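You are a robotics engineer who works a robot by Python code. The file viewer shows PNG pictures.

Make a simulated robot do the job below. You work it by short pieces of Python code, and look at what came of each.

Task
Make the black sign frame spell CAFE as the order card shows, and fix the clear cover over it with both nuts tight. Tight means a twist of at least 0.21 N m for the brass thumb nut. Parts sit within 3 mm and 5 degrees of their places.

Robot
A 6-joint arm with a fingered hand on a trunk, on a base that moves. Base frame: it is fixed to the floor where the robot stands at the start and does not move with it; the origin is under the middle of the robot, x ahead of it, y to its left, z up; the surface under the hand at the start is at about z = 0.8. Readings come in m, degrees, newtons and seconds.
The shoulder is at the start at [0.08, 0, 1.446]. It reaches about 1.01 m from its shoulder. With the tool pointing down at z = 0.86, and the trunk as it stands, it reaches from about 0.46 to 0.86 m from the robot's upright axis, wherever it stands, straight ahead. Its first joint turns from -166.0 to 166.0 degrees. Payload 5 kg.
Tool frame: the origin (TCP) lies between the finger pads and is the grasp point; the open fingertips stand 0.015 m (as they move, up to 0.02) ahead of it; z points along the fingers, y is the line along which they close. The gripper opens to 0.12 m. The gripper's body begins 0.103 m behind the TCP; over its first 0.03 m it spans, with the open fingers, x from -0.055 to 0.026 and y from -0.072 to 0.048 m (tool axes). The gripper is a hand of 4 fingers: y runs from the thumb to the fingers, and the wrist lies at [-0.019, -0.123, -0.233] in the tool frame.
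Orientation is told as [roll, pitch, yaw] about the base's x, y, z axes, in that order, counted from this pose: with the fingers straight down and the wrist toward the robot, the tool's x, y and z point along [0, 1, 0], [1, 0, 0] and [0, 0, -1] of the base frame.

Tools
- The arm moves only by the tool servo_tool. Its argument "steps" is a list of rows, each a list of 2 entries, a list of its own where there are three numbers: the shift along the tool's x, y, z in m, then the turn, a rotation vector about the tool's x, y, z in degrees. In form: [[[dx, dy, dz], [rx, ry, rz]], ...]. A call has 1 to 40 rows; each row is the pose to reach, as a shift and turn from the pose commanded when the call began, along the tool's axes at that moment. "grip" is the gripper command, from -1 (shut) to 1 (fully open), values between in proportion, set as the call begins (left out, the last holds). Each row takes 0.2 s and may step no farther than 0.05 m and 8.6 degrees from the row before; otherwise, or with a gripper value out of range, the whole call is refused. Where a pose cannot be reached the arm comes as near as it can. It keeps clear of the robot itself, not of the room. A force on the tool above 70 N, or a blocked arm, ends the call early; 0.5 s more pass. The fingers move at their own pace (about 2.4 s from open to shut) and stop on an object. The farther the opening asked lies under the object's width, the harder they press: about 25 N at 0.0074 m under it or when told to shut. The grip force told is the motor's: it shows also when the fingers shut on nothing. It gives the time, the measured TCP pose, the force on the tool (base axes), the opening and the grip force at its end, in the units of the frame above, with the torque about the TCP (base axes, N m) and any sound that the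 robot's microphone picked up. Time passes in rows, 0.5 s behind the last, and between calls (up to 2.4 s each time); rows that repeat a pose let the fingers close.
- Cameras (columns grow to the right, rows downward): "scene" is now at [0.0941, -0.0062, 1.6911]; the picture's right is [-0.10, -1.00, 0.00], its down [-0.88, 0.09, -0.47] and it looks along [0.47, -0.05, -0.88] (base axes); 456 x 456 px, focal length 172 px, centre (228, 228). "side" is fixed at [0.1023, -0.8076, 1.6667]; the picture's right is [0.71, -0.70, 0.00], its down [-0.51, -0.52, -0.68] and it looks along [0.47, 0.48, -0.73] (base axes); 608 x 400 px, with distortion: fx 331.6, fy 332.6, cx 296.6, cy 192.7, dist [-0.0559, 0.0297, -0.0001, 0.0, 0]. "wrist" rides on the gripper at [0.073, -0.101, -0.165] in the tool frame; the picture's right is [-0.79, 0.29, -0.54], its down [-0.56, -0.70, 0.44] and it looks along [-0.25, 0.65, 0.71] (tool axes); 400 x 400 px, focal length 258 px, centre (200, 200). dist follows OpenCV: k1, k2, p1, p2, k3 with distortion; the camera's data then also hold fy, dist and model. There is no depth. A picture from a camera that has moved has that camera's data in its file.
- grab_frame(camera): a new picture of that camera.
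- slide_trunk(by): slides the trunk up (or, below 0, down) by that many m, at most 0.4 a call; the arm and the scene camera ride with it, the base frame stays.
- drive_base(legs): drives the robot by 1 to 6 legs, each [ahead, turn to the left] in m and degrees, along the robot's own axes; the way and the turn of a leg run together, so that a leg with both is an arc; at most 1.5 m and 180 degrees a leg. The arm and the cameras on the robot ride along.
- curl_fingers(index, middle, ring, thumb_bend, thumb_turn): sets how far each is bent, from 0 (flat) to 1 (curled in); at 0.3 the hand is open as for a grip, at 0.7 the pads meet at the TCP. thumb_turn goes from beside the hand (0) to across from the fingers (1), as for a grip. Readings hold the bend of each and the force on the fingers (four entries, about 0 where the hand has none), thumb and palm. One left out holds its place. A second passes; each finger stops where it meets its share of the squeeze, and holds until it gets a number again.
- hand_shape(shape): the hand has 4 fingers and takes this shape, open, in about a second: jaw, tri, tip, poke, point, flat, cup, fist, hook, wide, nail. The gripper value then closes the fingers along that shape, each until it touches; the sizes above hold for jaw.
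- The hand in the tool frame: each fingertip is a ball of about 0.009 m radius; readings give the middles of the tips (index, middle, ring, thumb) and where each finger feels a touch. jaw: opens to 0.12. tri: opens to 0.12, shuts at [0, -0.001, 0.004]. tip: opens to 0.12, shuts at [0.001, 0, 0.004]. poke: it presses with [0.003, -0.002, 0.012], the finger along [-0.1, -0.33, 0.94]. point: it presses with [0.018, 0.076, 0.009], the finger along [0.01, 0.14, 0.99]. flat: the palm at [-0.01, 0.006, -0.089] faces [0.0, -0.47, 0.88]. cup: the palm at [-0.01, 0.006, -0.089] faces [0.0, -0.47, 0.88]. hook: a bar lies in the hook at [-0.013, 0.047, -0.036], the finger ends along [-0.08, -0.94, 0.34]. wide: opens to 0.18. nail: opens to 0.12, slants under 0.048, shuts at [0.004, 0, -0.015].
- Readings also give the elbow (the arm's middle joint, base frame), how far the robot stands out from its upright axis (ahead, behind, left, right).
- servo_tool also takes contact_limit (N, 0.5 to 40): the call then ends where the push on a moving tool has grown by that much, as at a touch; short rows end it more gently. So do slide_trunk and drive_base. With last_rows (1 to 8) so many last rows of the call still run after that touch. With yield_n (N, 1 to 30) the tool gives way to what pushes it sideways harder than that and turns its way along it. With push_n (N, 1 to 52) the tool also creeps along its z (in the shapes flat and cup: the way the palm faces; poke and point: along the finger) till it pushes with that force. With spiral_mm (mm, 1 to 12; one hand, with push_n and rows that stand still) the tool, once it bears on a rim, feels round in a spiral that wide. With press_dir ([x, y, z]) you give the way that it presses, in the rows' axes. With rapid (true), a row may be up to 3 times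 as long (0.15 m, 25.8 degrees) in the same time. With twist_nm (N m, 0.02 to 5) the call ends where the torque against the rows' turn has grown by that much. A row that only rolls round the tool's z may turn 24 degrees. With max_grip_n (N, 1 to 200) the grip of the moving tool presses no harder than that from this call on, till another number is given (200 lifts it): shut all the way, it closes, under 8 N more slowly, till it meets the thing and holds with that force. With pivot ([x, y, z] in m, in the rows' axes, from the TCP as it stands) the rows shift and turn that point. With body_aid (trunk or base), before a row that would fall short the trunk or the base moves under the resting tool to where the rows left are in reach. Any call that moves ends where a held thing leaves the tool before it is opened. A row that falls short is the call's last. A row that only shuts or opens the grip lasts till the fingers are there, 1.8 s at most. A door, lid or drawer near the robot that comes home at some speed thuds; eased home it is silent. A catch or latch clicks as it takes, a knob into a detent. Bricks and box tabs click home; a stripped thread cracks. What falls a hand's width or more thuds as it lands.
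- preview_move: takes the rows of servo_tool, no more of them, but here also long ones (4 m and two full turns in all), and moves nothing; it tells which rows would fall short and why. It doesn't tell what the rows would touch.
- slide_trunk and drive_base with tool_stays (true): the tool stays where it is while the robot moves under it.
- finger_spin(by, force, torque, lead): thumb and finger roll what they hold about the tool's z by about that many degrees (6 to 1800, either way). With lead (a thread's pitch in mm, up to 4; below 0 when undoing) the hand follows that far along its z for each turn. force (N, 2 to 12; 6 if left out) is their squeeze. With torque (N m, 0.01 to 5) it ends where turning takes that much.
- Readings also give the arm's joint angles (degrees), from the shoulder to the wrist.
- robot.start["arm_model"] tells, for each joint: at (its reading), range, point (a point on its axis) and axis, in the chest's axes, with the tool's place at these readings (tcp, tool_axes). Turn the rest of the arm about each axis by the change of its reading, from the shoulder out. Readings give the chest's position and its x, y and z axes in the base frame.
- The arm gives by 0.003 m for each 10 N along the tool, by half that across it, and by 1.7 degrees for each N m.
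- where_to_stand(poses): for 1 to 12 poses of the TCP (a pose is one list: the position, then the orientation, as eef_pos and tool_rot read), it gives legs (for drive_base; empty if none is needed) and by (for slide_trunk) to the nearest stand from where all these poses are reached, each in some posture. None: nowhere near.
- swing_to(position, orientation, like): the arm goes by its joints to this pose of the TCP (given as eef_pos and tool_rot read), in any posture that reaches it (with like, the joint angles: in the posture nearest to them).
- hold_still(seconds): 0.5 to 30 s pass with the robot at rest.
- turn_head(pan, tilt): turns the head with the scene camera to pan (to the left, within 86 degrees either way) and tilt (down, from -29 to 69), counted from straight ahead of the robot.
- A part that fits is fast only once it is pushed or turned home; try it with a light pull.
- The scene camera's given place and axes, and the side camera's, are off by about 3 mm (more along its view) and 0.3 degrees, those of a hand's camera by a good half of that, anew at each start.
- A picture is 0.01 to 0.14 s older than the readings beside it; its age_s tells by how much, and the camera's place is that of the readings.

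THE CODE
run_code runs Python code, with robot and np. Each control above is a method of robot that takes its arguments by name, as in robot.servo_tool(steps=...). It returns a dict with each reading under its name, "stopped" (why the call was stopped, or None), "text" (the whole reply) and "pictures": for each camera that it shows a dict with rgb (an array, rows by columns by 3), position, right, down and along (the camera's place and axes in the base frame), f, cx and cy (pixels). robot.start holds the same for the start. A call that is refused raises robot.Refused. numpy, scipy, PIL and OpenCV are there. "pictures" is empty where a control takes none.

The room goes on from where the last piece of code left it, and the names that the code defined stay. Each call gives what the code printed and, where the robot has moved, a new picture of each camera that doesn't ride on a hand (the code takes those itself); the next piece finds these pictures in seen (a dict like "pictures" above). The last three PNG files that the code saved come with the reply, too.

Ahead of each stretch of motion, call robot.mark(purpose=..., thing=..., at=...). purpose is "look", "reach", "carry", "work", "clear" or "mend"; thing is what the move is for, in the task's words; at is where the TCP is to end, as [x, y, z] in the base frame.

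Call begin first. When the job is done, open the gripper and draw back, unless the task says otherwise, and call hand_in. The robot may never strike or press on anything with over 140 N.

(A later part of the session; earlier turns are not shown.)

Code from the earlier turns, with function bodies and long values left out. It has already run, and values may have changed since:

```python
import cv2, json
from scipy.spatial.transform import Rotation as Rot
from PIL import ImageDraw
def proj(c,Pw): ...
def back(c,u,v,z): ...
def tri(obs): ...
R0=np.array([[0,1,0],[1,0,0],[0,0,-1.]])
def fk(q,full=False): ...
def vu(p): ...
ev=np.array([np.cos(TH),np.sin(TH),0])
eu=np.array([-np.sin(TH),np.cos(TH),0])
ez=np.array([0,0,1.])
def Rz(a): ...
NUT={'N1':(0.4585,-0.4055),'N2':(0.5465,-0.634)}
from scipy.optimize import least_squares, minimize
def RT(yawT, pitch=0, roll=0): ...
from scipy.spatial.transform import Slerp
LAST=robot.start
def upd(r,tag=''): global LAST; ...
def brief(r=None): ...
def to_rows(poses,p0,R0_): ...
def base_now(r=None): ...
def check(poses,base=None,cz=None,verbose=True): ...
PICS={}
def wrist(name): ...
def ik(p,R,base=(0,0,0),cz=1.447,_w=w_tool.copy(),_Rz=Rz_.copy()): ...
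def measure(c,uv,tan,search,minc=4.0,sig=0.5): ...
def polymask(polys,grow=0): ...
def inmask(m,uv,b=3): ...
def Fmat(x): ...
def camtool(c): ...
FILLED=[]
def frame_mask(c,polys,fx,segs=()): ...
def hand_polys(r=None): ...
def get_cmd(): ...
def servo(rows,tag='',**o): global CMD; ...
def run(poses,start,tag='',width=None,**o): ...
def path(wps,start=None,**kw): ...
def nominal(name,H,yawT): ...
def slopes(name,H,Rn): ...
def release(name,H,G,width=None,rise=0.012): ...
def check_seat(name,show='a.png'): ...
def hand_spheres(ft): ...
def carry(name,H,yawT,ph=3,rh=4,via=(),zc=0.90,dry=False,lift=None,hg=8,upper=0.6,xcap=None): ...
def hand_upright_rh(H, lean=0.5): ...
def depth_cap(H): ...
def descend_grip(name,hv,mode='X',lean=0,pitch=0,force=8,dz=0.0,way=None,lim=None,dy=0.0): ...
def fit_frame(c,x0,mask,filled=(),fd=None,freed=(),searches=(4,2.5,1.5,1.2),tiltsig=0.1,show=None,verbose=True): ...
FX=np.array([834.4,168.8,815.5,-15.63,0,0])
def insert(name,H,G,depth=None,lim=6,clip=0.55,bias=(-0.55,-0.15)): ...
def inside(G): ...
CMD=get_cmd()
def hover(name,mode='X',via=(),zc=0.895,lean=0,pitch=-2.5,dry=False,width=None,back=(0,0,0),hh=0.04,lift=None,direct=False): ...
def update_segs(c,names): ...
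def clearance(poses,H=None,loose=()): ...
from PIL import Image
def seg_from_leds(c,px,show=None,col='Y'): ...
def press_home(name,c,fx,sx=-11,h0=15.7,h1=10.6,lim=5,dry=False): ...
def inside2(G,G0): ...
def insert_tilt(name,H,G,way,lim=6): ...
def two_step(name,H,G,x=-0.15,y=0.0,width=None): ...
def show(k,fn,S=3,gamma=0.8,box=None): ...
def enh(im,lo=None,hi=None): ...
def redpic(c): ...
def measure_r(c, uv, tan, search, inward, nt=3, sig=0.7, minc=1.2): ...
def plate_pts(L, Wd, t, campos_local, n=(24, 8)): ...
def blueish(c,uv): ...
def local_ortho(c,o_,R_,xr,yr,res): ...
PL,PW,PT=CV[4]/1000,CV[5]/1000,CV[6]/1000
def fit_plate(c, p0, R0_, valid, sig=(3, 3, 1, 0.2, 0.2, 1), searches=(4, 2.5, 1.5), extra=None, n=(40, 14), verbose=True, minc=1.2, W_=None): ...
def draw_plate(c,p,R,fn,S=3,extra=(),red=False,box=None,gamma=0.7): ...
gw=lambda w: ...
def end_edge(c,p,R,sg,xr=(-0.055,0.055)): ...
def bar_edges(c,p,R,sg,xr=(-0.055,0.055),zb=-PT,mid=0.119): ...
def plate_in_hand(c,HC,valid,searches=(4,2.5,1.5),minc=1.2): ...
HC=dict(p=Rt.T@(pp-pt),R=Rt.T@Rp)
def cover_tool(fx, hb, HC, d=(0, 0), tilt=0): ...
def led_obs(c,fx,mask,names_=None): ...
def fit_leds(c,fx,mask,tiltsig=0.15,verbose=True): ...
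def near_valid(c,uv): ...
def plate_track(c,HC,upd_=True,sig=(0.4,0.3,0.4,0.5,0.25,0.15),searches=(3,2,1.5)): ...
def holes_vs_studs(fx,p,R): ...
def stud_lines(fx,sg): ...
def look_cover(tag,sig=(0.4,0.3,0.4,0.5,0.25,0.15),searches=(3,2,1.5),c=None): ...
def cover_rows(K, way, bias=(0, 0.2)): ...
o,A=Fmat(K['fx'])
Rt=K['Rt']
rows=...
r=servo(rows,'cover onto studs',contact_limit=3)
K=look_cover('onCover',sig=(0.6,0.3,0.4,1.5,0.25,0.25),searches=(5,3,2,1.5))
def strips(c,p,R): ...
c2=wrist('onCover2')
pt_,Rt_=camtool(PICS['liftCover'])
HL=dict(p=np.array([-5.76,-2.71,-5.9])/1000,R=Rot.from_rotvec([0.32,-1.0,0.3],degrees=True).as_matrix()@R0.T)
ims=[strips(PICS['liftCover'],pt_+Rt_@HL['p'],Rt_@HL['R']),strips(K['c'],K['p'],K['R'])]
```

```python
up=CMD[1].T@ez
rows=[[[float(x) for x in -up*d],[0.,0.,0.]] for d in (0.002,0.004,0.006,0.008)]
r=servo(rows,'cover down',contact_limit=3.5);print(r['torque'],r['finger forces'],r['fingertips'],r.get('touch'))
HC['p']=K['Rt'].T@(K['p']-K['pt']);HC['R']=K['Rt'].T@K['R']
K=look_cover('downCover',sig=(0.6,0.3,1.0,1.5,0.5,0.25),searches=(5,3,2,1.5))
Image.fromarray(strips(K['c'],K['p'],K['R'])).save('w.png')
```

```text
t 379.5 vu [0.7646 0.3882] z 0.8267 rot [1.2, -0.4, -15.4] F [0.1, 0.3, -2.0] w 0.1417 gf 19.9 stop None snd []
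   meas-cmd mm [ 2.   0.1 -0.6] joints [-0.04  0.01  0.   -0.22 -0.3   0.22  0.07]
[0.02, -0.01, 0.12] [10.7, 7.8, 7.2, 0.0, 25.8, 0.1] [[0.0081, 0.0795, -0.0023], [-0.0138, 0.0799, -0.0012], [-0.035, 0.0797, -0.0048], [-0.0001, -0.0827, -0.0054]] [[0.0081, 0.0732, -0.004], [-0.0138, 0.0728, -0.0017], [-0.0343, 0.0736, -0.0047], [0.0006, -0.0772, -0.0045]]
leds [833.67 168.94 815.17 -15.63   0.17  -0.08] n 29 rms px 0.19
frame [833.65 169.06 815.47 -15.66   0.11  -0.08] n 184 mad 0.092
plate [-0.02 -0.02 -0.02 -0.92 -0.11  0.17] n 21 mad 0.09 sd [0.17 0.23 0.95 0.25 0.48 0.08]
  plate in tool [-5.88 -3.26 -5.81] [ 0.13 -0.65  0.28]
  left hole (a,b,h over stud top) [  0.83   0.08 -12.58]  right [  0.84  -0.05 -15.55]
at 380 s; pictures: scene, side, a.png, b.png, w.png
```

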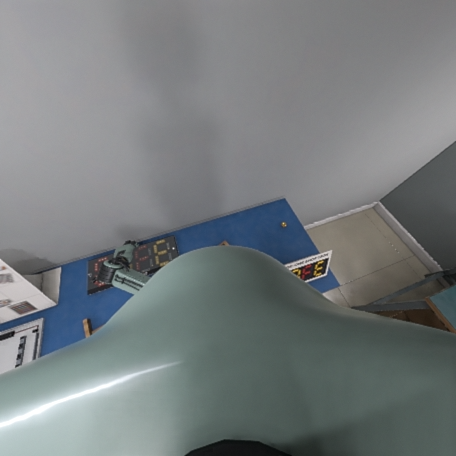

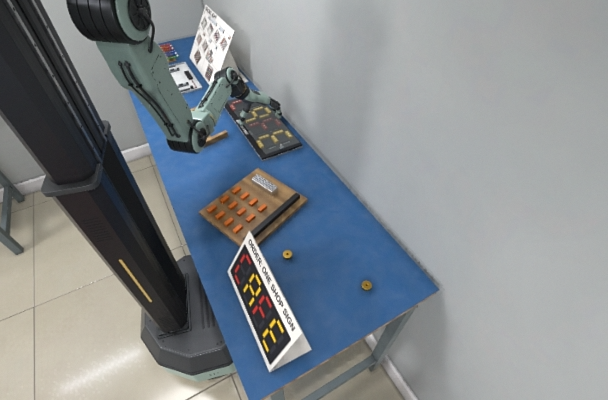

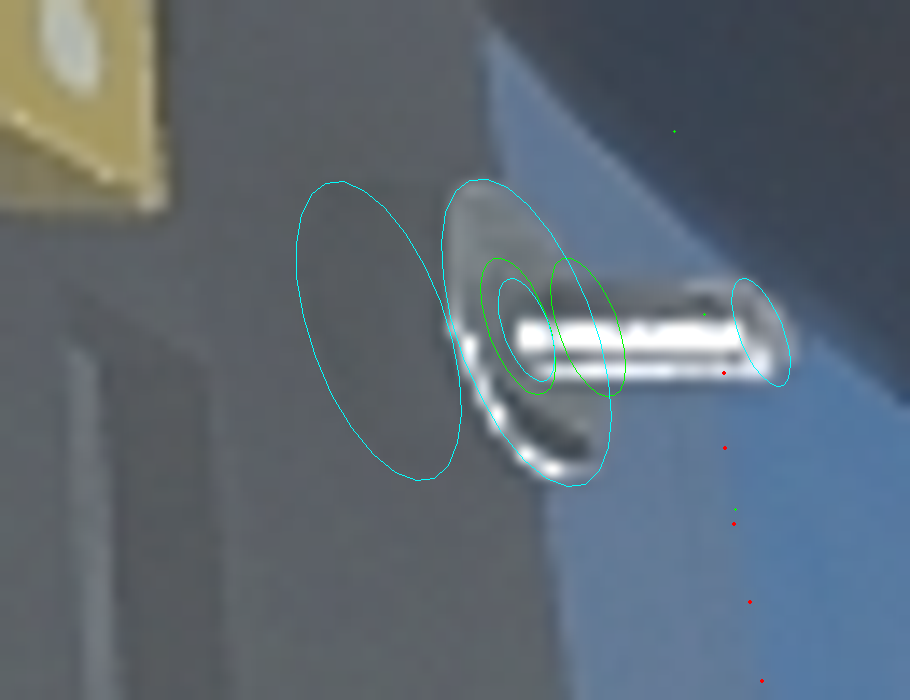

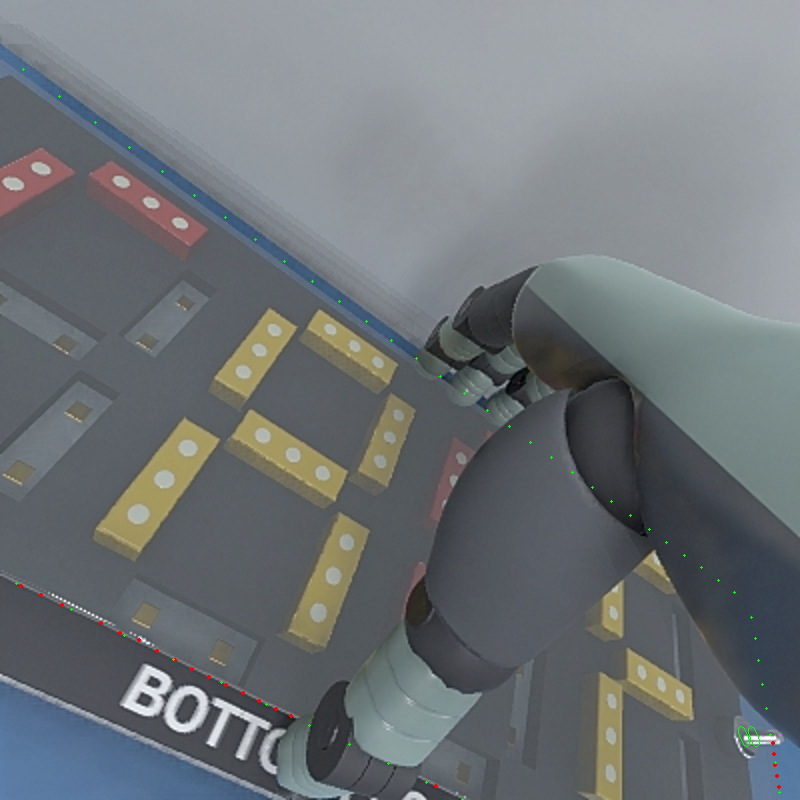

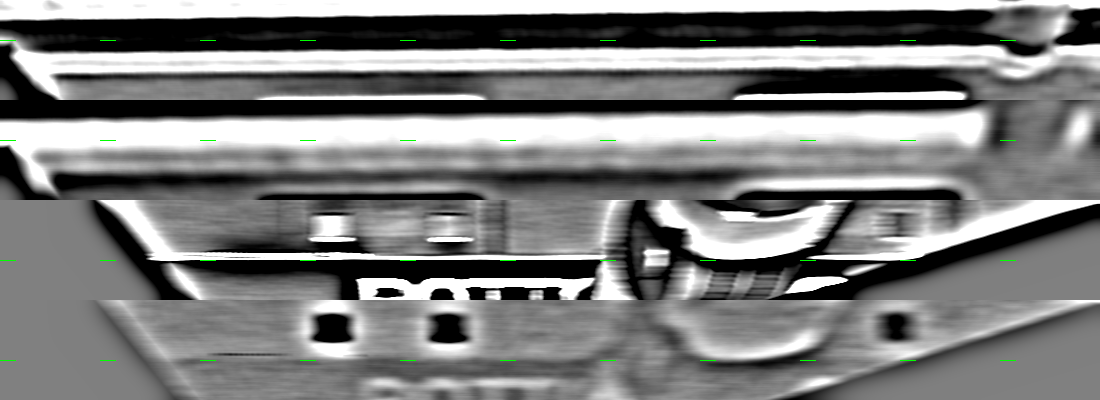

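```python
ims=[];print(NUT)
hp,ix=hand_polys()
for n in ('N1','N2'):
    P3=np.array([NUT[n][0],NUT[n][1],0.806]);cand=[]
    for k,cc in PICS.items():
        if cc['rgb'].shape[:2]!=(400,400): continue
        d=(P3-cc['position'])@cc['along'];uv=proj(cc,P3)
        if d>0.05 and uv.min()>20 and uv.max()<380:
            px=cc['rgb'][int(uv[1])-4:int(uv[1])+5,int(uv[0])-4:int(uv[0])+5].reshape(-1,3).mean(0)
            if px[0]>px[2]+10: cand.append((k,round(float(np.linalg.norm(P3-cc['position'])),3),round(float(np.degrees(np.arcsin((cc['position']-P3)[2]/np.linalg.norm(P3-cc['position']))))),uv.round()))
    print(n,cand)
    for k,_,_,uv in cand[:12]:
        cc=PICS[k];u,v=uv.astype(int);I=Image.fromarray((255*(cc['rgb']/255.)**0.6).astype(np.uint8)).crop((u-25,v-25,u+25,v+25)).resize((300,300),Image.BICUBIC);ImageDraw.Draw(I).text((3,3),n+k,fill=(255,255,255));ims.append(np.array(I))
while len(ims)%4: ims.append(np.zeros_like(ims[0]))
Image.fromarray(np.vstack([np.hstack(ims[i:i+4]) for i in range(0,len(ims),4)])).save('a.png')
```

```text
{'N1': (0.4585, -0.4055), 'N2': (0.5465, -0.634)}
N1 [('hoverR5', 0.409, 32, array([69., 28.])), ('gateCe', 0.978, 12, array([321.,  37.])), ('in4Ce', 0.973, 12, array([322.,  34.])), ('seatCe', 0.974, 12, array([319.,  37.]))]
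N2 [('gripR7', 0.283, 38, array([280., 295.])), ('hoverY5', 0.292, 52, array([323., 372.])), ('preY5', 0.258, 47, array([353., 364.])), ('gripY5', 0.258, 47, array([353., 364.])), ('hoverY8', 0.296, 47, array([182., 203.])), ('preY8', 0.269, 40, array([199., 178.])), ('gripY8', 0.269, 40, array([199., 178.])), ('hoverR8', 0.266, 53, array([162., 225.])), ('preR8', 0.236, 48, array([178., 208.])), ('gripR8', 0.236, 48, array([178., 208.]))]
at 380 s; pictures: a.png
```

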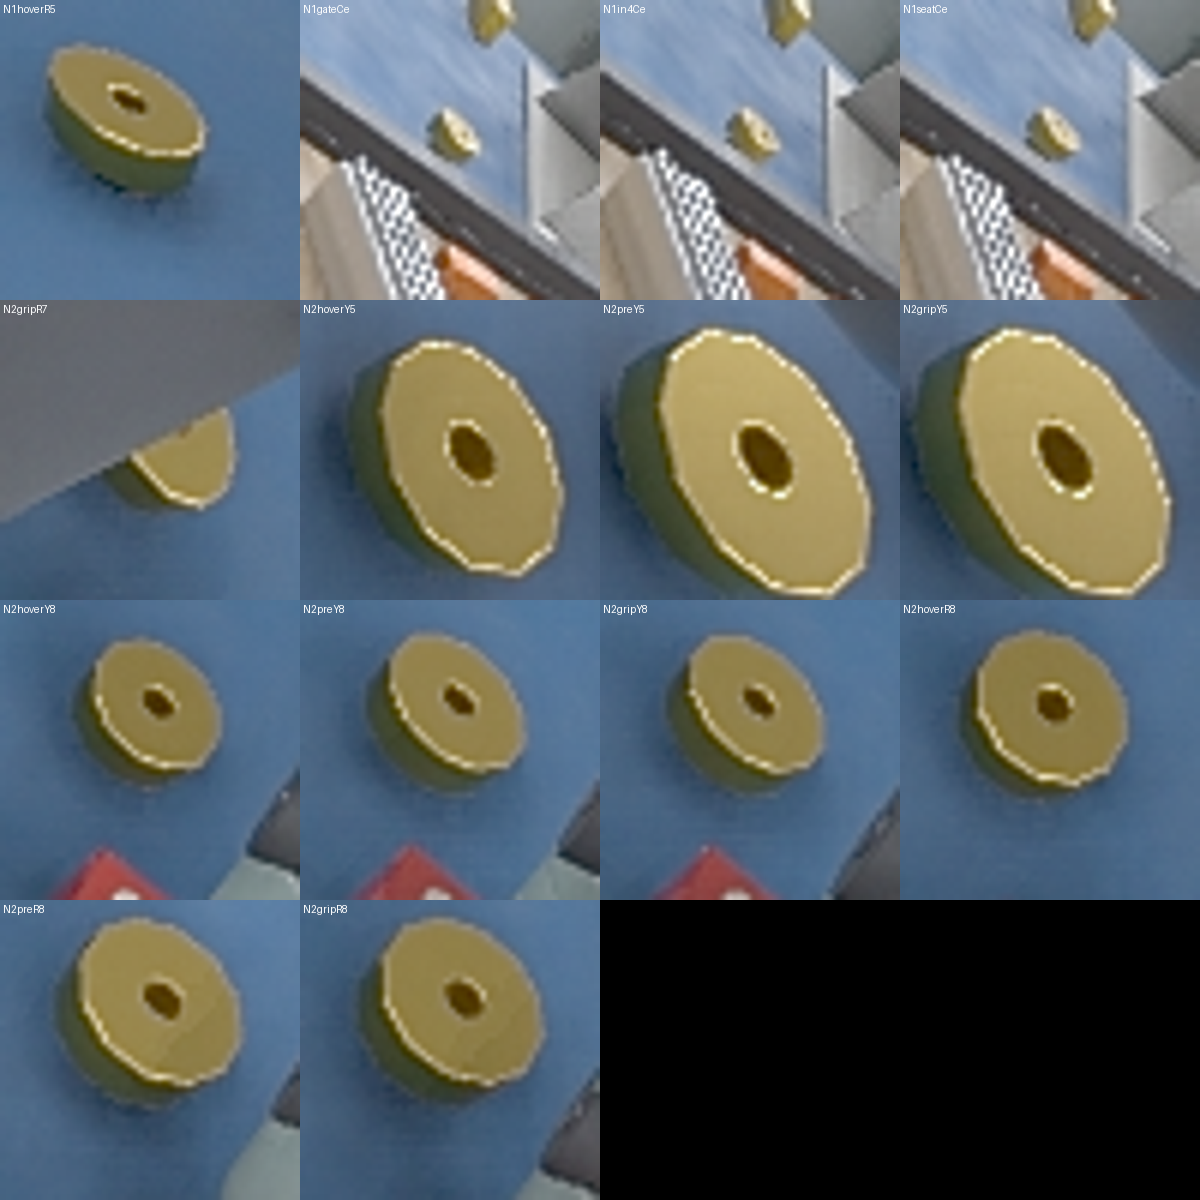

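```python
from scipy.spatial import ConvexHull
def nut_edges(c,p,R,rad,hh,hole=0.0031,per=3):
    # p: middle of the top face. returns local points, local tangents, kind (0 silhouette, 1 crease, 2 hole)
    th=np.radians(np.arange(12)*30.);V=np.c_[rad*np.cos(th),rad*np.sin(th),np.zeros(12)];e=R.T@(c['position']-p);P_=[];T=[];Kd=[]
    for i in range(12):
        a,b=V[i],V[(i+1)%12];m=(a+b)/2;front=(e-m)[:2]@m[:2]>0
        for t in (np.arange(per)+.5)/per:
            q=a+(b-a)*t;P_.append(q);T.append(b-a);Kd.append(1 if front else 0)
            if front: P_.append(q-[0,0,hh]);T.append(b-a);Kd.append(0)
    for t in np.radians(np.arange(12)*30.): P_.append([hole*np.cos(t),hole*np.sin(t),0]);T.append([-np.sin(t),np.cos(t),0]);Kd.append(2)
    T=np.array(T,float);return np.array(P_,float),T/np.linalg.norm(T,axis=1)[:,None],np.array(Kd)
def nut_obs(c,p,R,rad,hh,hole,s,mask=None):
    Pl,T,Kd=nut_edges(c,p,R,rad,hh,hole);Pw=p+Pl@R.T;uv=proj(c,Pw);tan=proj(c,Pw+T@R.T*0.0005)-uv;tan/=np.linalg.norm(tan,axis=1)[:,None]
    ok=(uv.min(1)>4)&(uv.max(1)<396)
    if mask is not None: ok&=~inmask(mask,uv,0)
    m_,n_,w_,_=measure(c,uv[ok],tan[ok],s,minc=2.0);w_=w_*np.where(Kd[ok]==1,0.4,1);return ok,m_,n_,w_
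def draw_nut(c,p,R,rad,hh,hole,half=25,S=12,extra=()):
    u,v=proj(c,p-R[:,2]*hh/2).astype(int);I=Image.fromarray((255*(c['rgb']/255.)**0.6).astype(np.uint8)).crop((u-half,v-half,u+half,v+half)).resize((2*half*S,2*half*S),Image.BICUBIC);D=ImageDraw.Draw(I)
    Pl,T,Kd=nut_edges(c,p,R,rad,hh,hole,per=5)
    for q in (proj(c,p+Pl@R.T)-[u-half,v-half])*S: D.ellipse([q[0]-1,q[1]-1,q[0]+1,q[1]+1],fill=(0,255,0))
    for L in extra: D.line([tuple(q) for q in (proj(c,L)-[u-half,v-half])*S],fill=(0,255,255))
    return I
nn_=['hoverY5','preY5','hoverY8','preY8','hoverR8','preR8']
print(tri([(PICS['hoverY5'],298+172/6,347+152/6),(PICS['preY8'],174+160/6,153+101/6),(PICS['preR8'],153+161/6,183+101/6),(PICS['hoverR8'],137+154/6,200+106/6)]))
p0=tri([(PICS['hoverY5'],298+172/6,347+152/6),(PICS['preY8'],174+160/6,153+101/6),(PICS['preR8'],153+161/6,183+101/6),(PICS['hoverR8'],137+154/6,200+106/6)])[0]
best=None
for y0 in (0,10,20):
    x=np.r_[p0*1000,y0,14,10,3.1];of=np.zeros((len(nn_),3))
    for s in (3,2,1.5,1.2):
        obs=[nut_obs(PICS[k],(x[:3]+of[j])/1000,Rz(x[3]),x[4]/1000,x[5]/1000,x[6]/1000,s) for j,k in enumerate(nn_)];xs=x.copy()
        def f(v):
            x_=v[:7];o_=v[7:].reshape(-1,3);r=[]
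            for j,k in enumerate(nn_):
                ok,m_,n_,w_=obs[j];Pl0=nut_edges(PICS[k],(xs[:3]+of[j])/1000,Rz(xs[3]),1,1,0.5)[0];Kd=np.linalg.norm(Pl0[:,:2],axis=1)<0.6
                Pl=np.where(Kd[:,None],Pl0*2*x_[6],Pl0*[x_[4],x_[4],x_[5]])[ok]/1000 if False else None
                Pl,_,_=nut_edges(dict(position=(x_[:3]+o_[j])/1000+Rz(x_[3])@Rz(xs[3]).T@(PICS[k]['position']-(xs[:3]+of[j])/1000)),(x_[:3]+o_[j])/1000,Rz(x_[3]),xs[4]/1000,xs[5]/1000,xs[6]/1000)
                hk=np.linalg.norm(Pl[:,:2],axis=1)<0.006;Pl=np.where(hk[:,None],Pl*x_[6]/xs[6],Pl*[x_[4]/xs[4],x_[4]/xs[4],x_[5]/xs[5]])[ok]
                r.append(w_*((proj(PICS[k],(x_[:3]+o_[j])/1000+Pl@Rz(x_[3]).T)-m_)*n_).sum(1)/0.3)
            return np.r_[np.concatenate(r),o_.ravel()/1.0]
        sol=least_squares(f,np.r_[x,of.ravel()],loss='soft_l1');x=sol.x[:7];of=sol.x[7:].reshape(-1,3)
    print(x.round(2),round(sol.cost,1))
    if best is None or sol.cost<best[0]: best=(sol.cost,x.copy(),of.copy())
_,x,of=best;print(of.round(1));NX=x.copy()
ims=[np.array(draw_nut(PICS[k],(x[:3]+of[j])/1000,Rz(x[3]),x[4]/1000,x[5]/1000,x[6]/1000,S=8)) for j,k in enumerate(nn_)]
Image.fromarray(np.vstack([np.hstack(ims[:3]),np.hstack(ims[3:])])).save('a.png')
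```

```text
(array([ 0.5501, -0.6315,  0.8142]), [1.3699938297257948, 0.6462059892881392, 0.4168624295476666, 0.5808196971683588])
[ 550.72 -631.65  813.98    2.91   14.15    7.89    3.05] 116.8
[ 550.58 -631.64  814.     14.69   14.15    7.98    3.05] 83.4
[ 550.57 -631.64  814.01   14.7    14.14    7.98    3.05] 82.9
[[-0.5 -0.6  0.8]
 [ 0.2 -0.2 -0.9]
 [ 0.5  0.4  0.5]
 [-0.2  0.5 -0.6]
 [ 0.1  0.2 -0.6]
 [-0.1 -0.2  0.8]]
at 380 s; pictures: a.png
```

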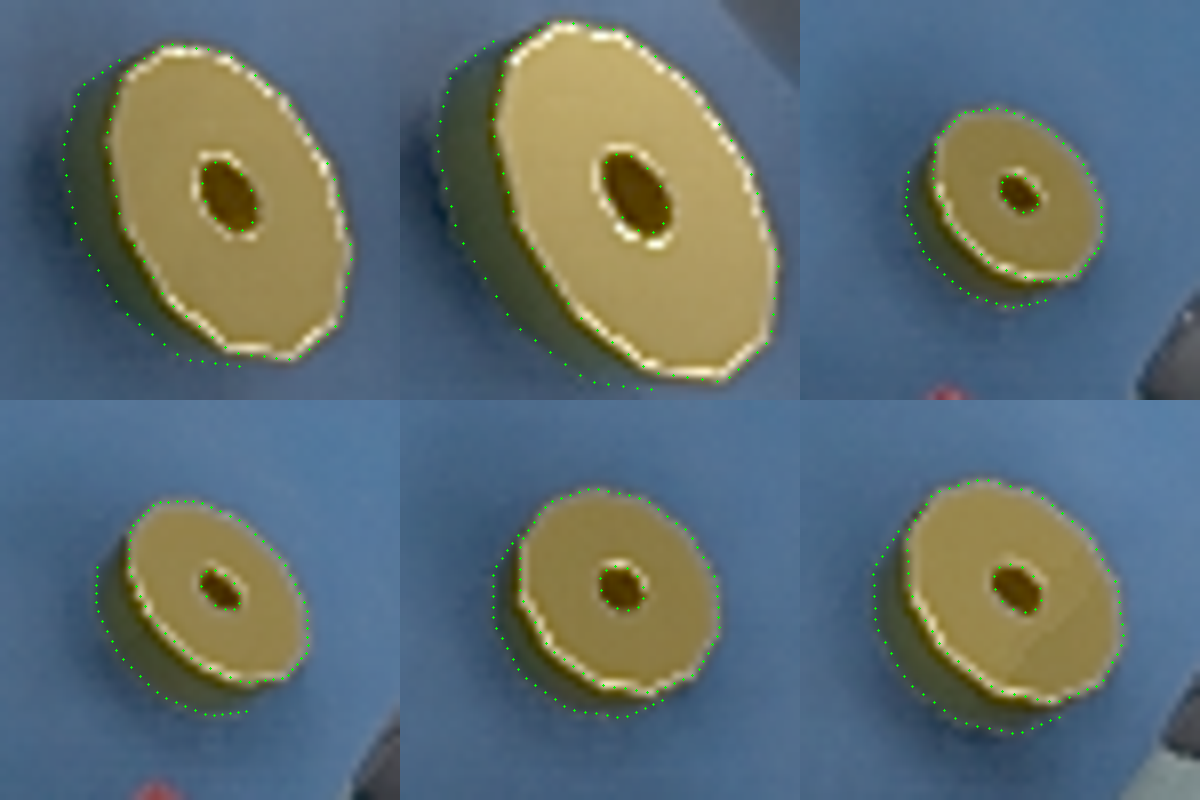

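```python
p,R=CMD;end=p+np.array([0,0,0.062])-0.012*ev-0.035*eu
robot.mark(purpose='clear',thing='clear cover',at=[float(x) for x in end])
poses=[(p,R)]+path([(p+[0,0,0.045],R),(end,RT(0))],blend=0.02,acc=0.008,endv=0.006)
r=run(poses,CMD,'release cover',grip=gw(0.161));print(r['fingertips'],r['finger forces'],r.get('sounds'))
c=wrist('relCover')
r=upd(robot.hand_shape(shape='tip'),'tip');brief();CMD=get_cmd()
c=wrist('relCover2');show('relCover','a.png',gamma=0.6);show('relCover2','b.png',gamma=0.6)
```

```text
rows 7 j1 -63.0 -62.0 j6max 83.0 j4 86.0 100.0 rho 0.433 0.462 front rho None dmax 0.602
t 382.1 vu [0.7524 0.3517] z 0.8888 rot [0.2, 0.1, -15.1] F [0.4, 0.0, -0.3] w 0.1606 gf 0.0 stop None snd []
   meas-cmd mm [ 1.4 -1.3 -0.5] joints [ 0.36 -0.11  0.    0.05  0.35  0.38 -0.3 ]
[[0.0077, 0.0894, -0.0106], [-0.0141, 0.0891, -0.0093], [-0.036, 0.09, -0.0141], [-0.0003, -0.0908, -0.0092]] [0.0, 0.0, 0.1, 0.0, 0.0, 0.1] None
t 383.0 vu [0.7525 0.3522] z 0.8888 rot [0.1, 0.2, -15.2] F [-0.8, 0.4, 0.4] w 0.12 gf 0.0 stop None snd []
at 383 s; pictures: scene, side, a.png, b.png
```

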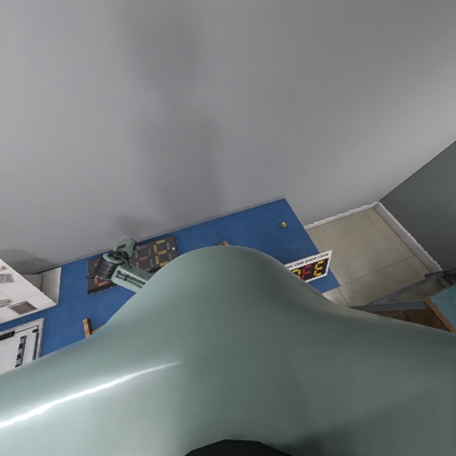

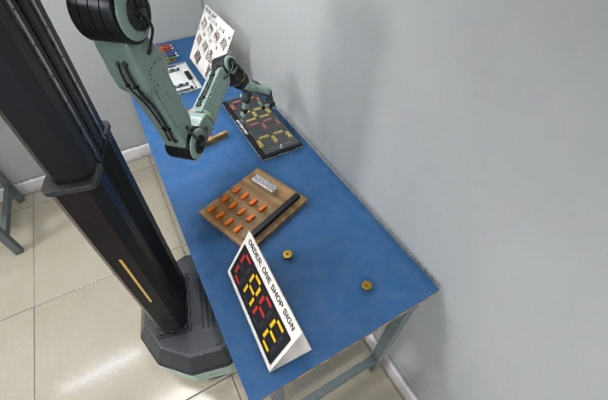

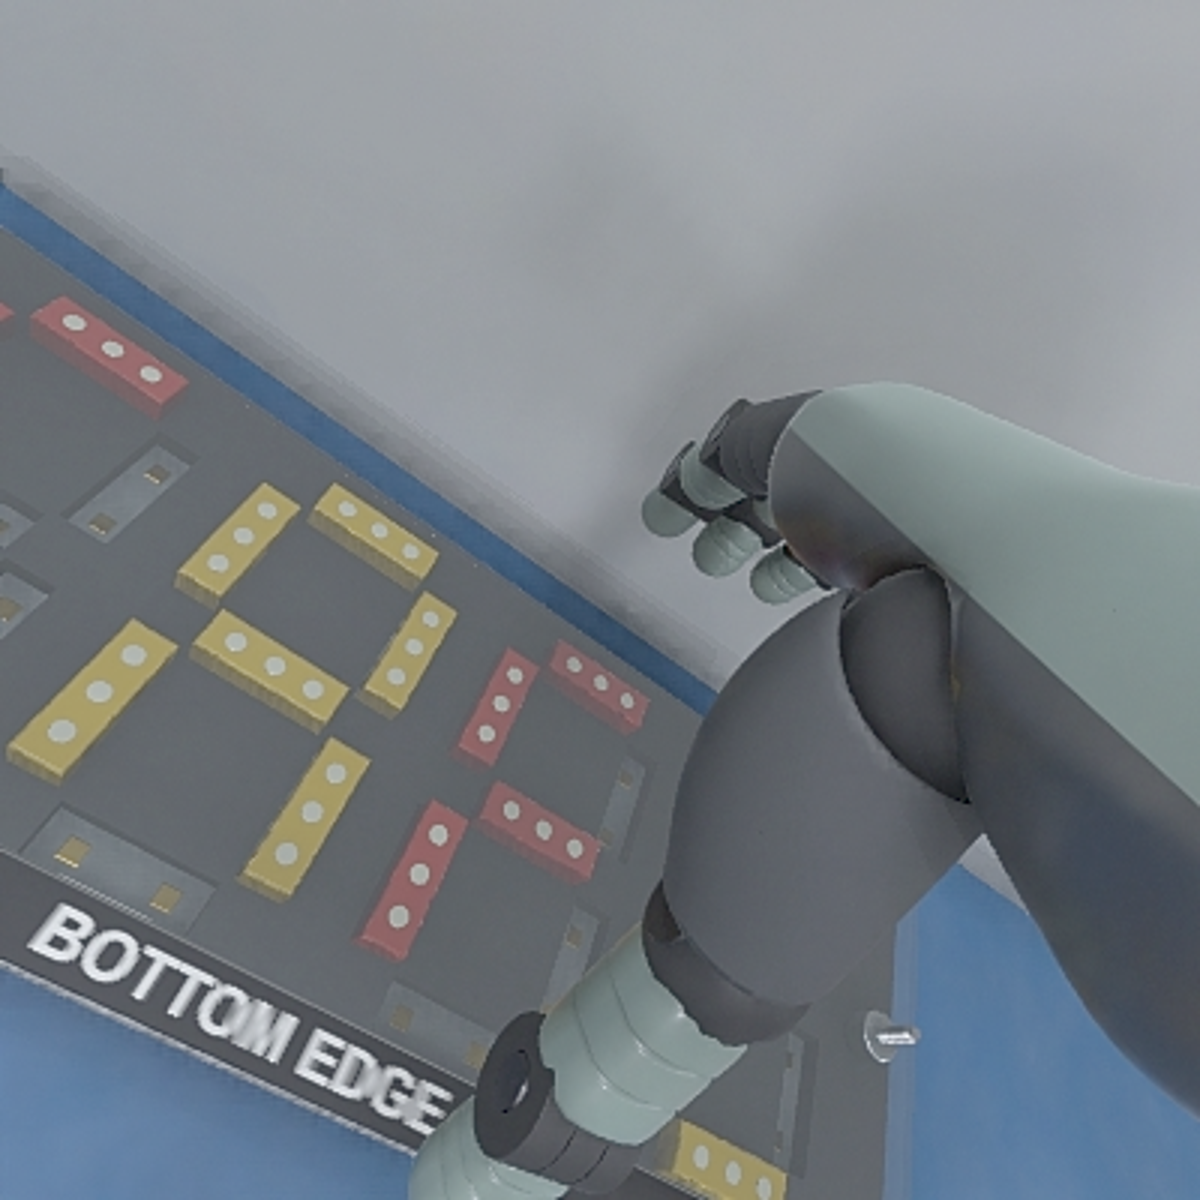

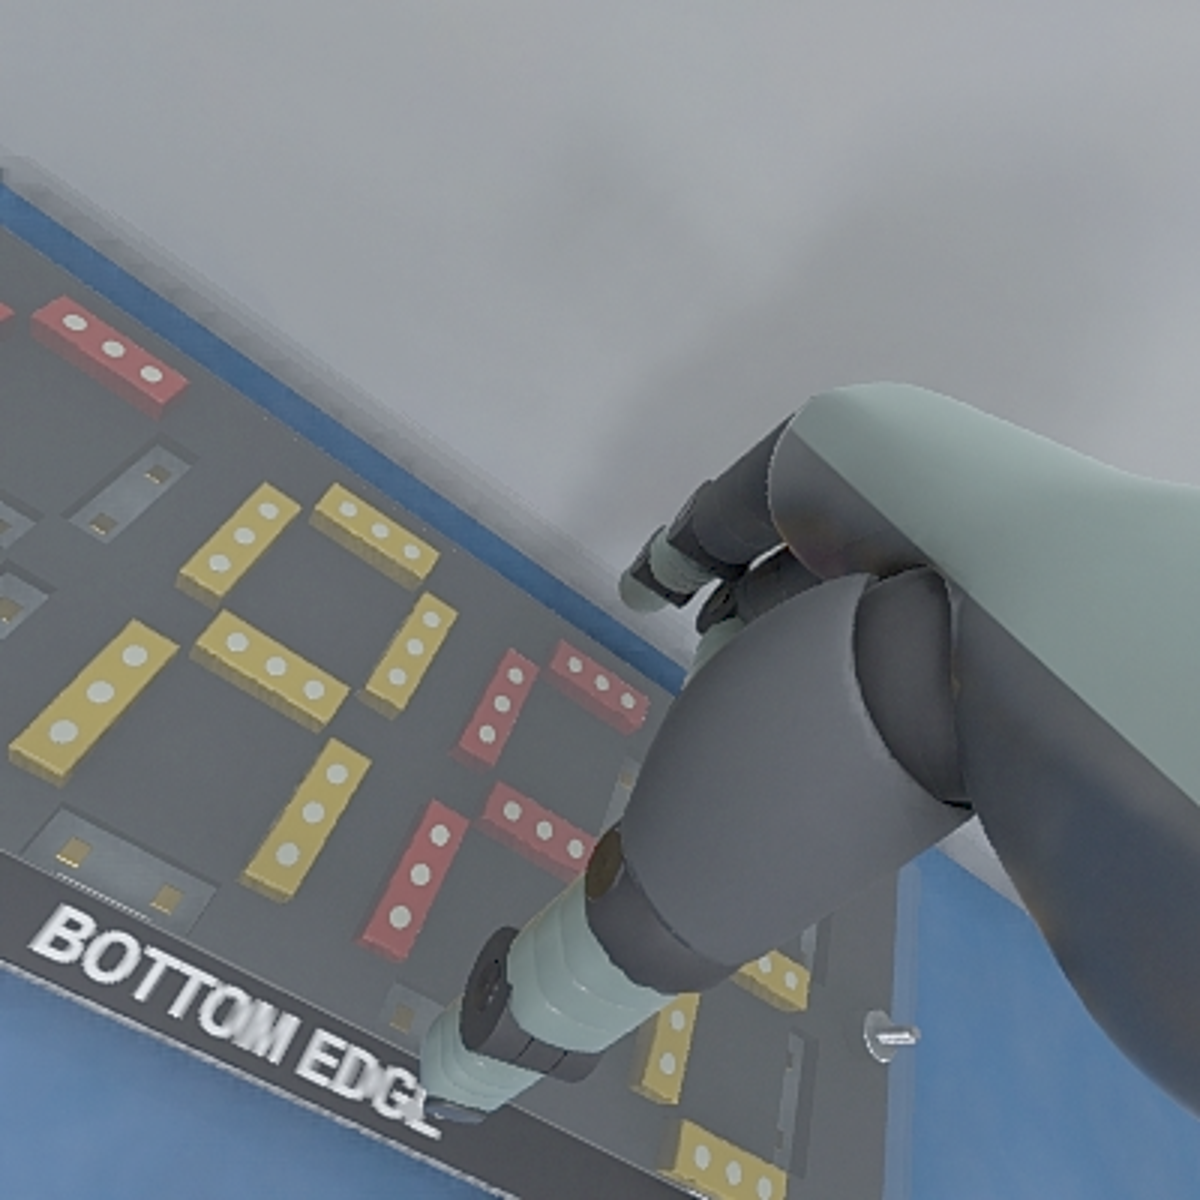

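```python
c=PICS['relCover']
HW2=np.array([(640,515),(690,440),(740,398),(890,378),(1100,470),(1200,485),(1200,1125),(1100,1020),(985,830),(760,1040),(640,1150),(600,1200),(405,1200),(415,1140),(475,1080),(520,1010),(640,930),(645,885),(665,880),(690,740),(780,620),(745,600),(690,560)])/3.;m2=polymask([HW2],2)
f1=fit_leds(c,FX,m2);f2=fit_frame(c,f1,frame_mask(c,[HW2],f1),filled=FILLED,searches=(2,1.5,1.2),tiltsig=0.15);fx=(f1+f2)/2
o_,A_=Fmat(fx);Rf=np.stack([A_[:,1],A_[:,0],A_[:,2]],1)
p,R=fit_plate(c,o_+Rf[:,2]*(0.0105+PT),Rf,lambda c,uv:~inmask(m2,uv,1),sig=(1,0.7,2,1,0.5,0.3),searches=(2.5,1.5,1.2),n=(80,30));holes_vs_studs(fx,p,R);draw_plate(c,p,R,'a.png')
def fit_nut(c,p0,R0_,sig=(5,5,0.5,0.1,0.1,20),searches=(3,2,1.5,1.2),mask=None,verbose=True,prior=None,extra=None):
    rad,hh,hole=NX[4]/1000,NX[5]/1000,NX[6]/1000;pp_,RR=prior or (p0,R0_)
    x=np.r_[(p0-pp_)*1000,Rot.from_matrix(R0_@RR.T).as_rotvec(degrees=True)]
    pose_=lambda x:(pp_+x[:3]/1000,Rot.from_rotvec(x[3:],degrees=True).as_matrix()@RR)
    for s in searches:
        p,R=pose_(x);Pl=nut_edges(c,p,R,rad,hh,hole)[0];ok,m_,n_,w_=nut_obs(c,p,R,rad,hh,hole,s,mask)
        def f(x):
            p,R=pose_(x);r=w_*((proj(c,p+Pl[ok]@R.T)-m_)*n_).sum(1)/0.3
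            return np.r_[np.sign(r)*np.sqrt(2*(np.sqrt(1+r*r)-1)),x/np.array(sig),extra(p,R) if extra else []]
        sol=least_squares(f,x+1e-3);x=sol.x
    sd=np.sqrt(np.diag(np.linalg.inv(sol.jac.T@sol.jac)))
    if verbose: print('nut',x.round(2),'n',int((w_>0).sum()),'cost',round(sol.cost,1),'sd',sd.round(2))
    return (*pose_(x),sol.cost/max(1,(w_>0).sum()))
def find_nut(c,p0,mask=None,sig=(5,5,0.5,0.1,0.1,20)):
    b=min((fit_nut(c,p0,Rz(y),sig=sig,mask=mask,verbose=False,searches=(4,3,2,1.5,1.2)) for y in (0,7.5,15,22.5)),key=lambda t:t[2])
    y=np.degrees(np.arctan2(b[1][1,0],b[1][0,0]))%30;print('nut at',b[0].round(4),'corner yaw',round(y,1),'cost',round(b[2],2));return b[0],y
cc=PICS['hoverR5'];p0=back(cc,44+128/6,3+100/6,0.814);print(p0)
pN1,yN1=find_nut(cc,p0);draw_nut(cc,pN1,Rz(yN1),*(NX[4:7]/1000),half=22).save('b.png');print(vu(pN1))
```

```text
leds [834.65 168.36 815.14 -15.69   0.08   0.01] n 35 rms px 0.15
frame [834.65 168.48 815.38 -15.73   0.11  -0.12] n 172 mad 0.173
plate [ 0.26  0.96  0.47  0.13 -0.29  0.02] n 101 mad 0.07 sd [0.09 0.53 0.33 0.09 0.19 0.06]
  left hole (a,b,h over stud top) [  0.97   0.21 -14.57]  right [  0.97   0.35 -15.5 ]
[ 0.4635 -0.4053  0.814 ]
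nut at [ 0.463  -0.4044  0.8145] corner yaw 24.0 cost 0.24
[ 0.5531 -0.2684]
at 383 s; pictures: a.png, b.png
```

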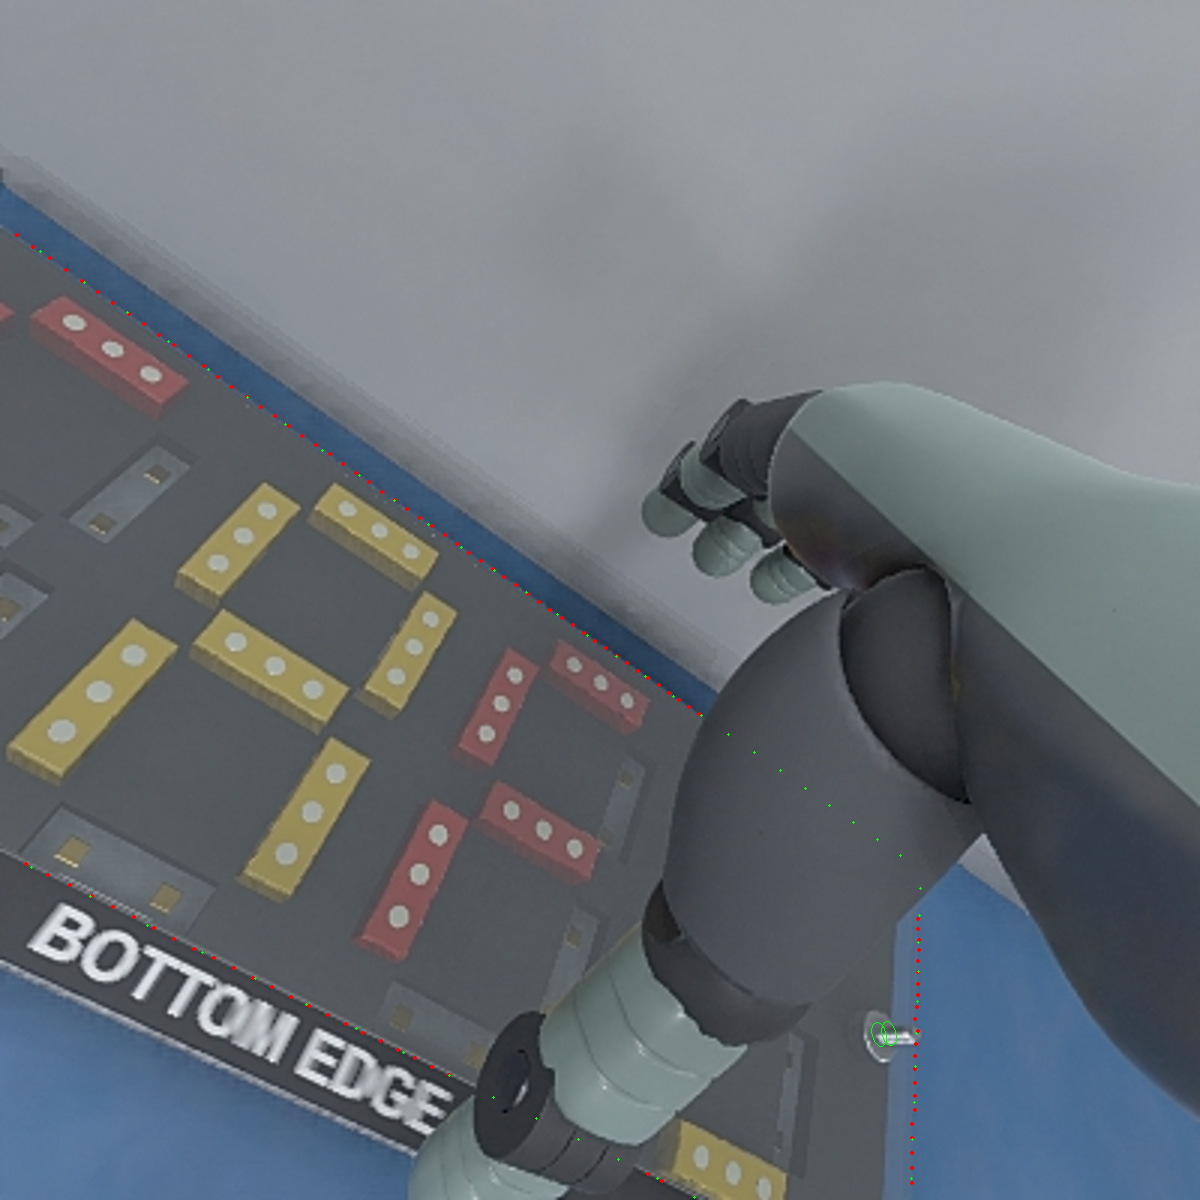

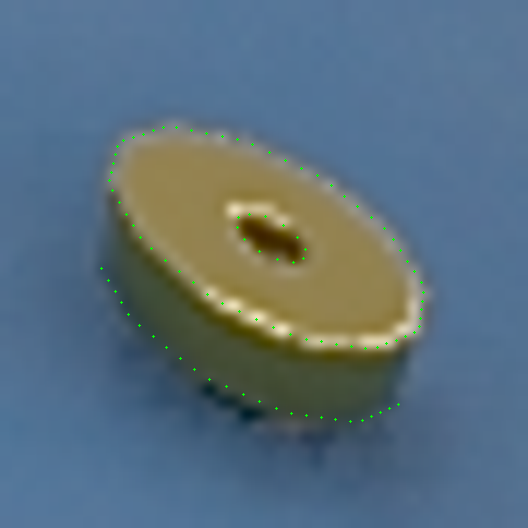

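```python
cs=robot.grab_frame(camera='side')['pictures']['side'];cz_=robot.grab_frame(camera='scene')['pictures']['scene']
show(cs,'a.png',S=7,box=(215,215,335,385),gamma=0.8);show(cz_,'b.png',S=12,box=(270,235,350,295),gamma=0.8);show('hoverR5','w.png',gamma=0.7)
```

```text
at 383 s; pictures: a.png, b.png, w.png
```

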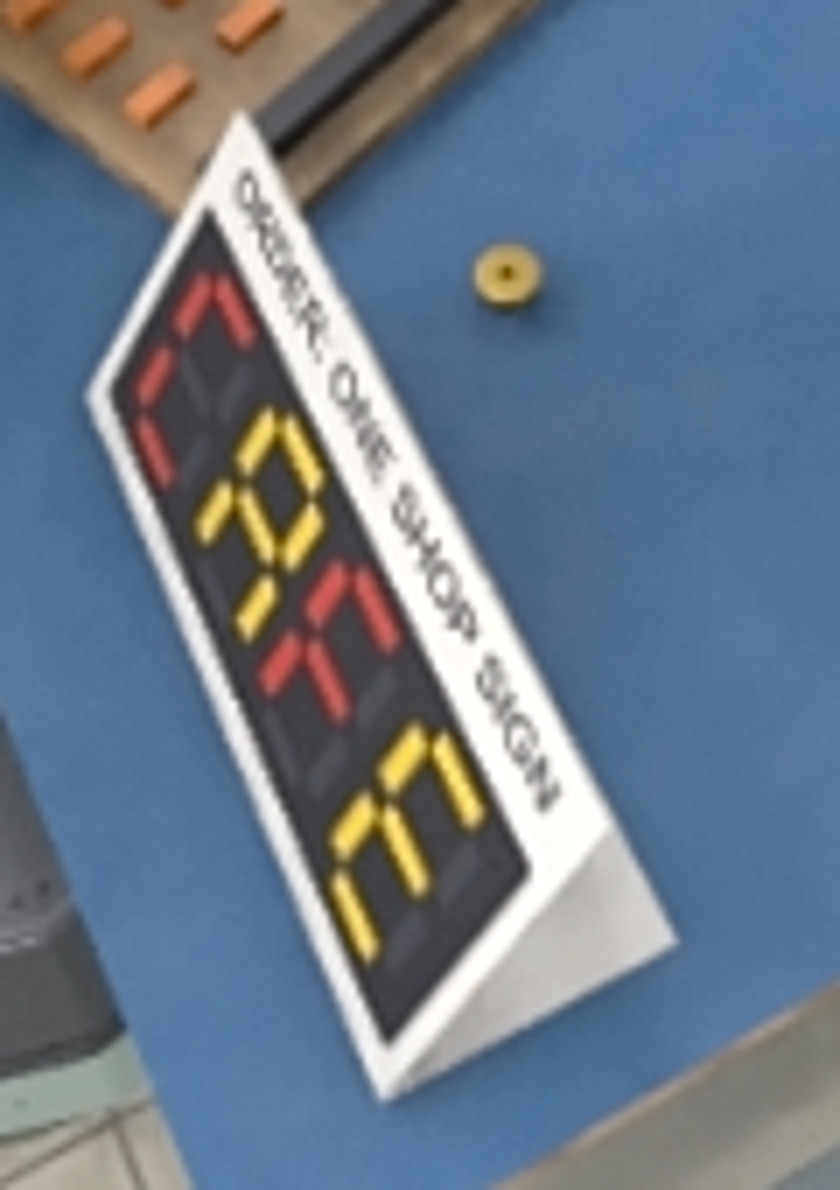

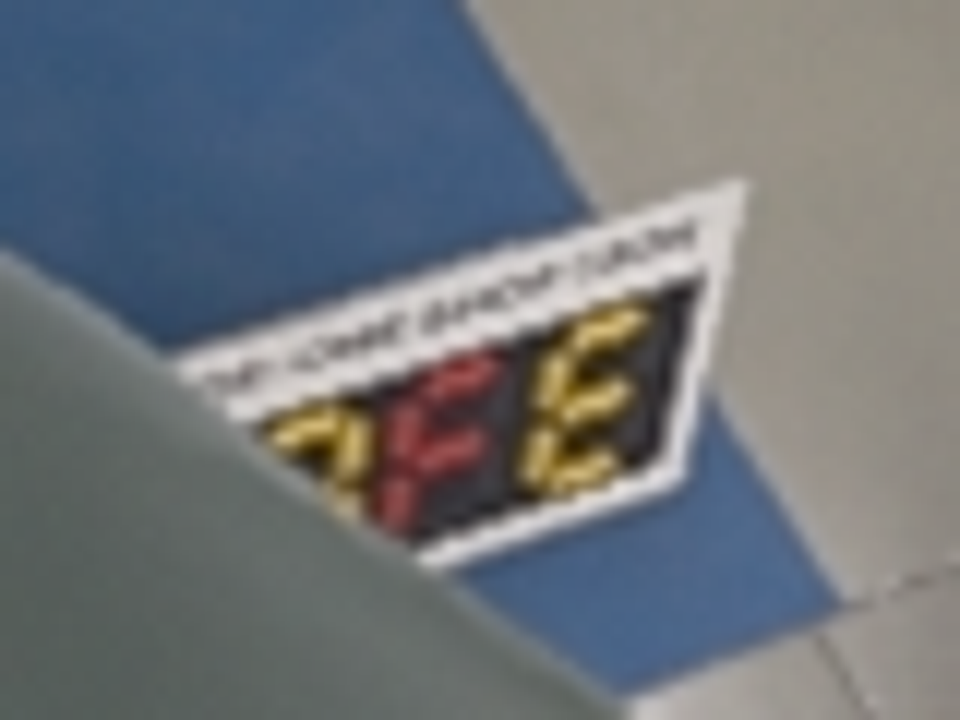

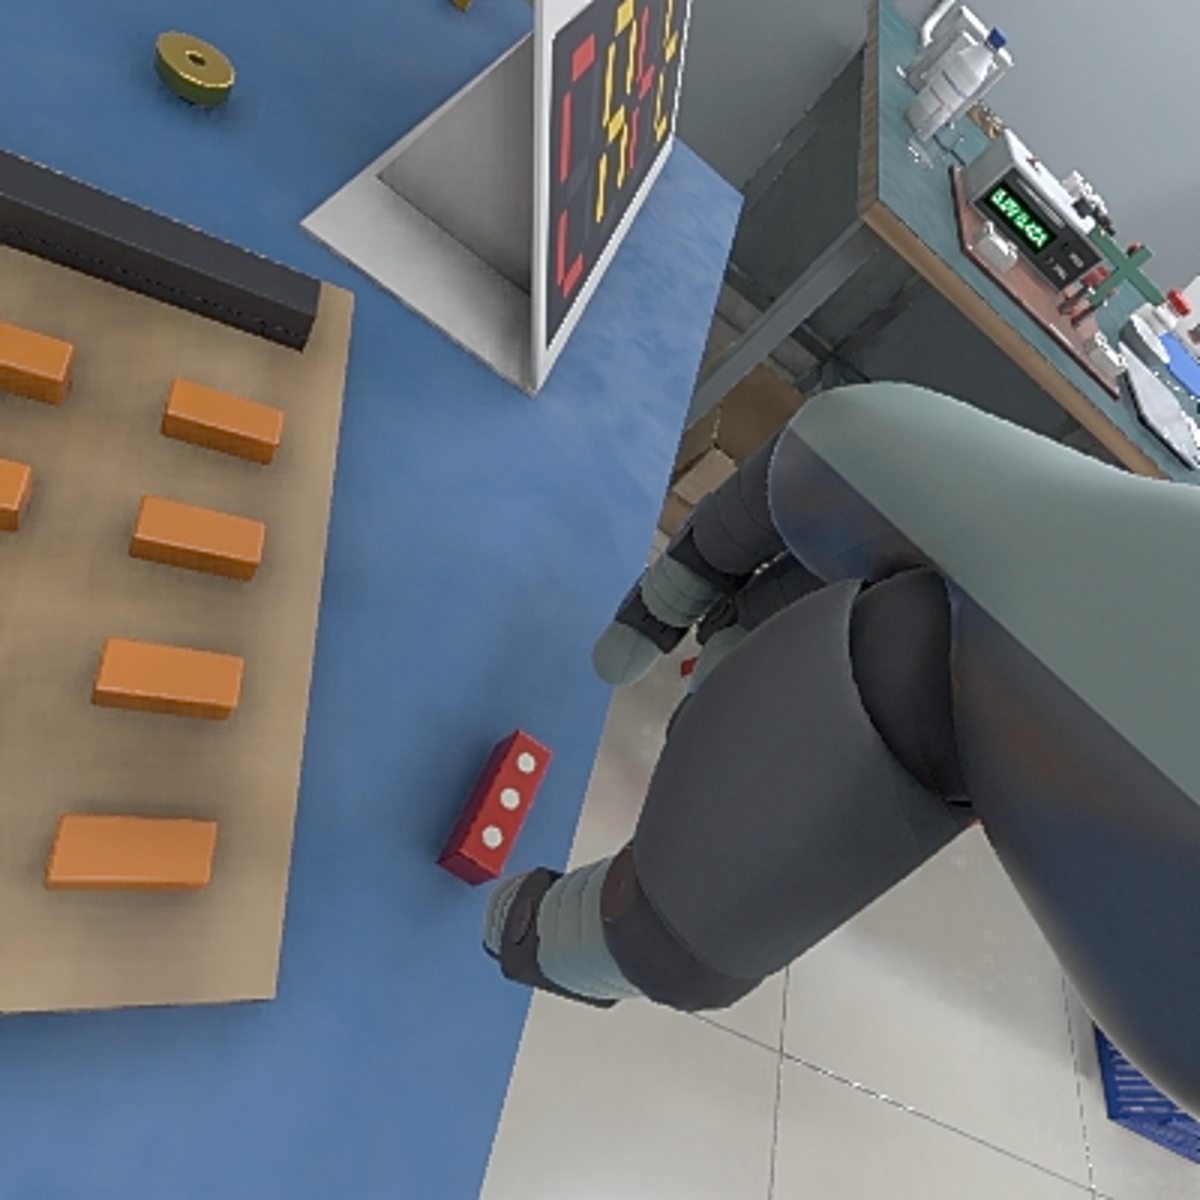

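```python
tr,e=tri([(cs,215+610/7,215+828/7),(cz_,270+750/12,235+180/12)]);print(tr,e,vu(tr))
br,e=tri([(cs,215+385/7,215+1103/7),(cz_,270+685/12,235+490/12)]);print(br,e,vu(br))
tl=back(cs,215+243/7,215+108/7,tr[2]);print(tl,vu(tl))
bl=back(PICS['hoverR5'],535/3,395/3,0.80);print(vu(bl),vu(back(PICS['hoverR5'],300/3,224/3,0.80)))
def card_dist(poses,ft=None):
    S=hand_spheres(ft or LAST['fingertips']);b,cz=base_now();best=(9,None)
    G_=np.array([(1-s)*((1-t)*bl+t*br)+s*((1-t)*tl+t*tr) for s in np.linspace(0,1,25) for t in np.linspace(0,1,50)])
    for p,R in poses:
        X=p+S[:,:3]@R.T;rad=S[:,3];q=ik(p,R,b,cz)
        if q is not None:
            pts=fk(q[0],True)[2]@Rz(b[2]).T+[b[0],b[1],cz];X=np.r_[X,np.linspace(pts[3],pts[5],8)];rad=np.r_[rad,np.full(8,0.06)]
        d=np.linalg.norm(X[:,None]-G_[None],axis=2).min(1)-rad
        if d.min()<best[0]: best=(d.min(),int(d.argmin()),len(S))
    return best
ft=[[0.001,0.03,0.0045],[-0.0117,-0.0032,-0.055],[-0.0331,-0.0089,-0.066],[-0.0003,-0.03,0.003]]
for yw in (9,-21,-36,-51):
    ps=[(np.array([pN1[0],pN1[1],z]),Rz(yw)@R0) for z in (0.816,0.86)];print(yw,card_dist(ps,ft));check(ps)
```

```text
[ 0.2901 -0.635   0.9535] [0.8019728057116242, 0.3654703730116472] [ 0.4469 -0.5363]
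[ 0.207  -0.6107  0.8057] [0.0902041311632173, 0.022168658294272423] [ 0.3603 -0.5347]
[ 0.3792 -0.3475  0.9535] [ 0.4573 -0.2355]
[ 0.3744 -0.2356] [ 0.4906 -0.2394]
9 (np.float64(0.016124896296318178), 28, 32)
rows 2 j1 58.0 58.0 j6max 106.0 j4 100.0 107.0 rho 0.369 0.369 front rho 0.369 dmax 0.541
-21 (np.float64(0.013761705170283044), 30, 32)
rows 2 j1 58.0 58.0 j6max 89.0 j4 109.0 116.0 rho 0.305 0.305 front rho 0.305 dmax 0.5
-36 (np.float64(0.012086052955006435), 30, 32)
rows 2 j1 55.0 55.0 j6max 80.0 j4 113.0 120.0 rho 0.275 0.275 front rho 0.275 dmax 0.482
-51 (np.float64(0.013826672097939932), 30, 32)
rows 2 j1 51.0 51.0 j6max 72.0 j4 115.0 122.0 rho 0.251 0.251 front rho 0.251 dmax 0.469
at 383 s; pictures: none, as the robot has not moved
```

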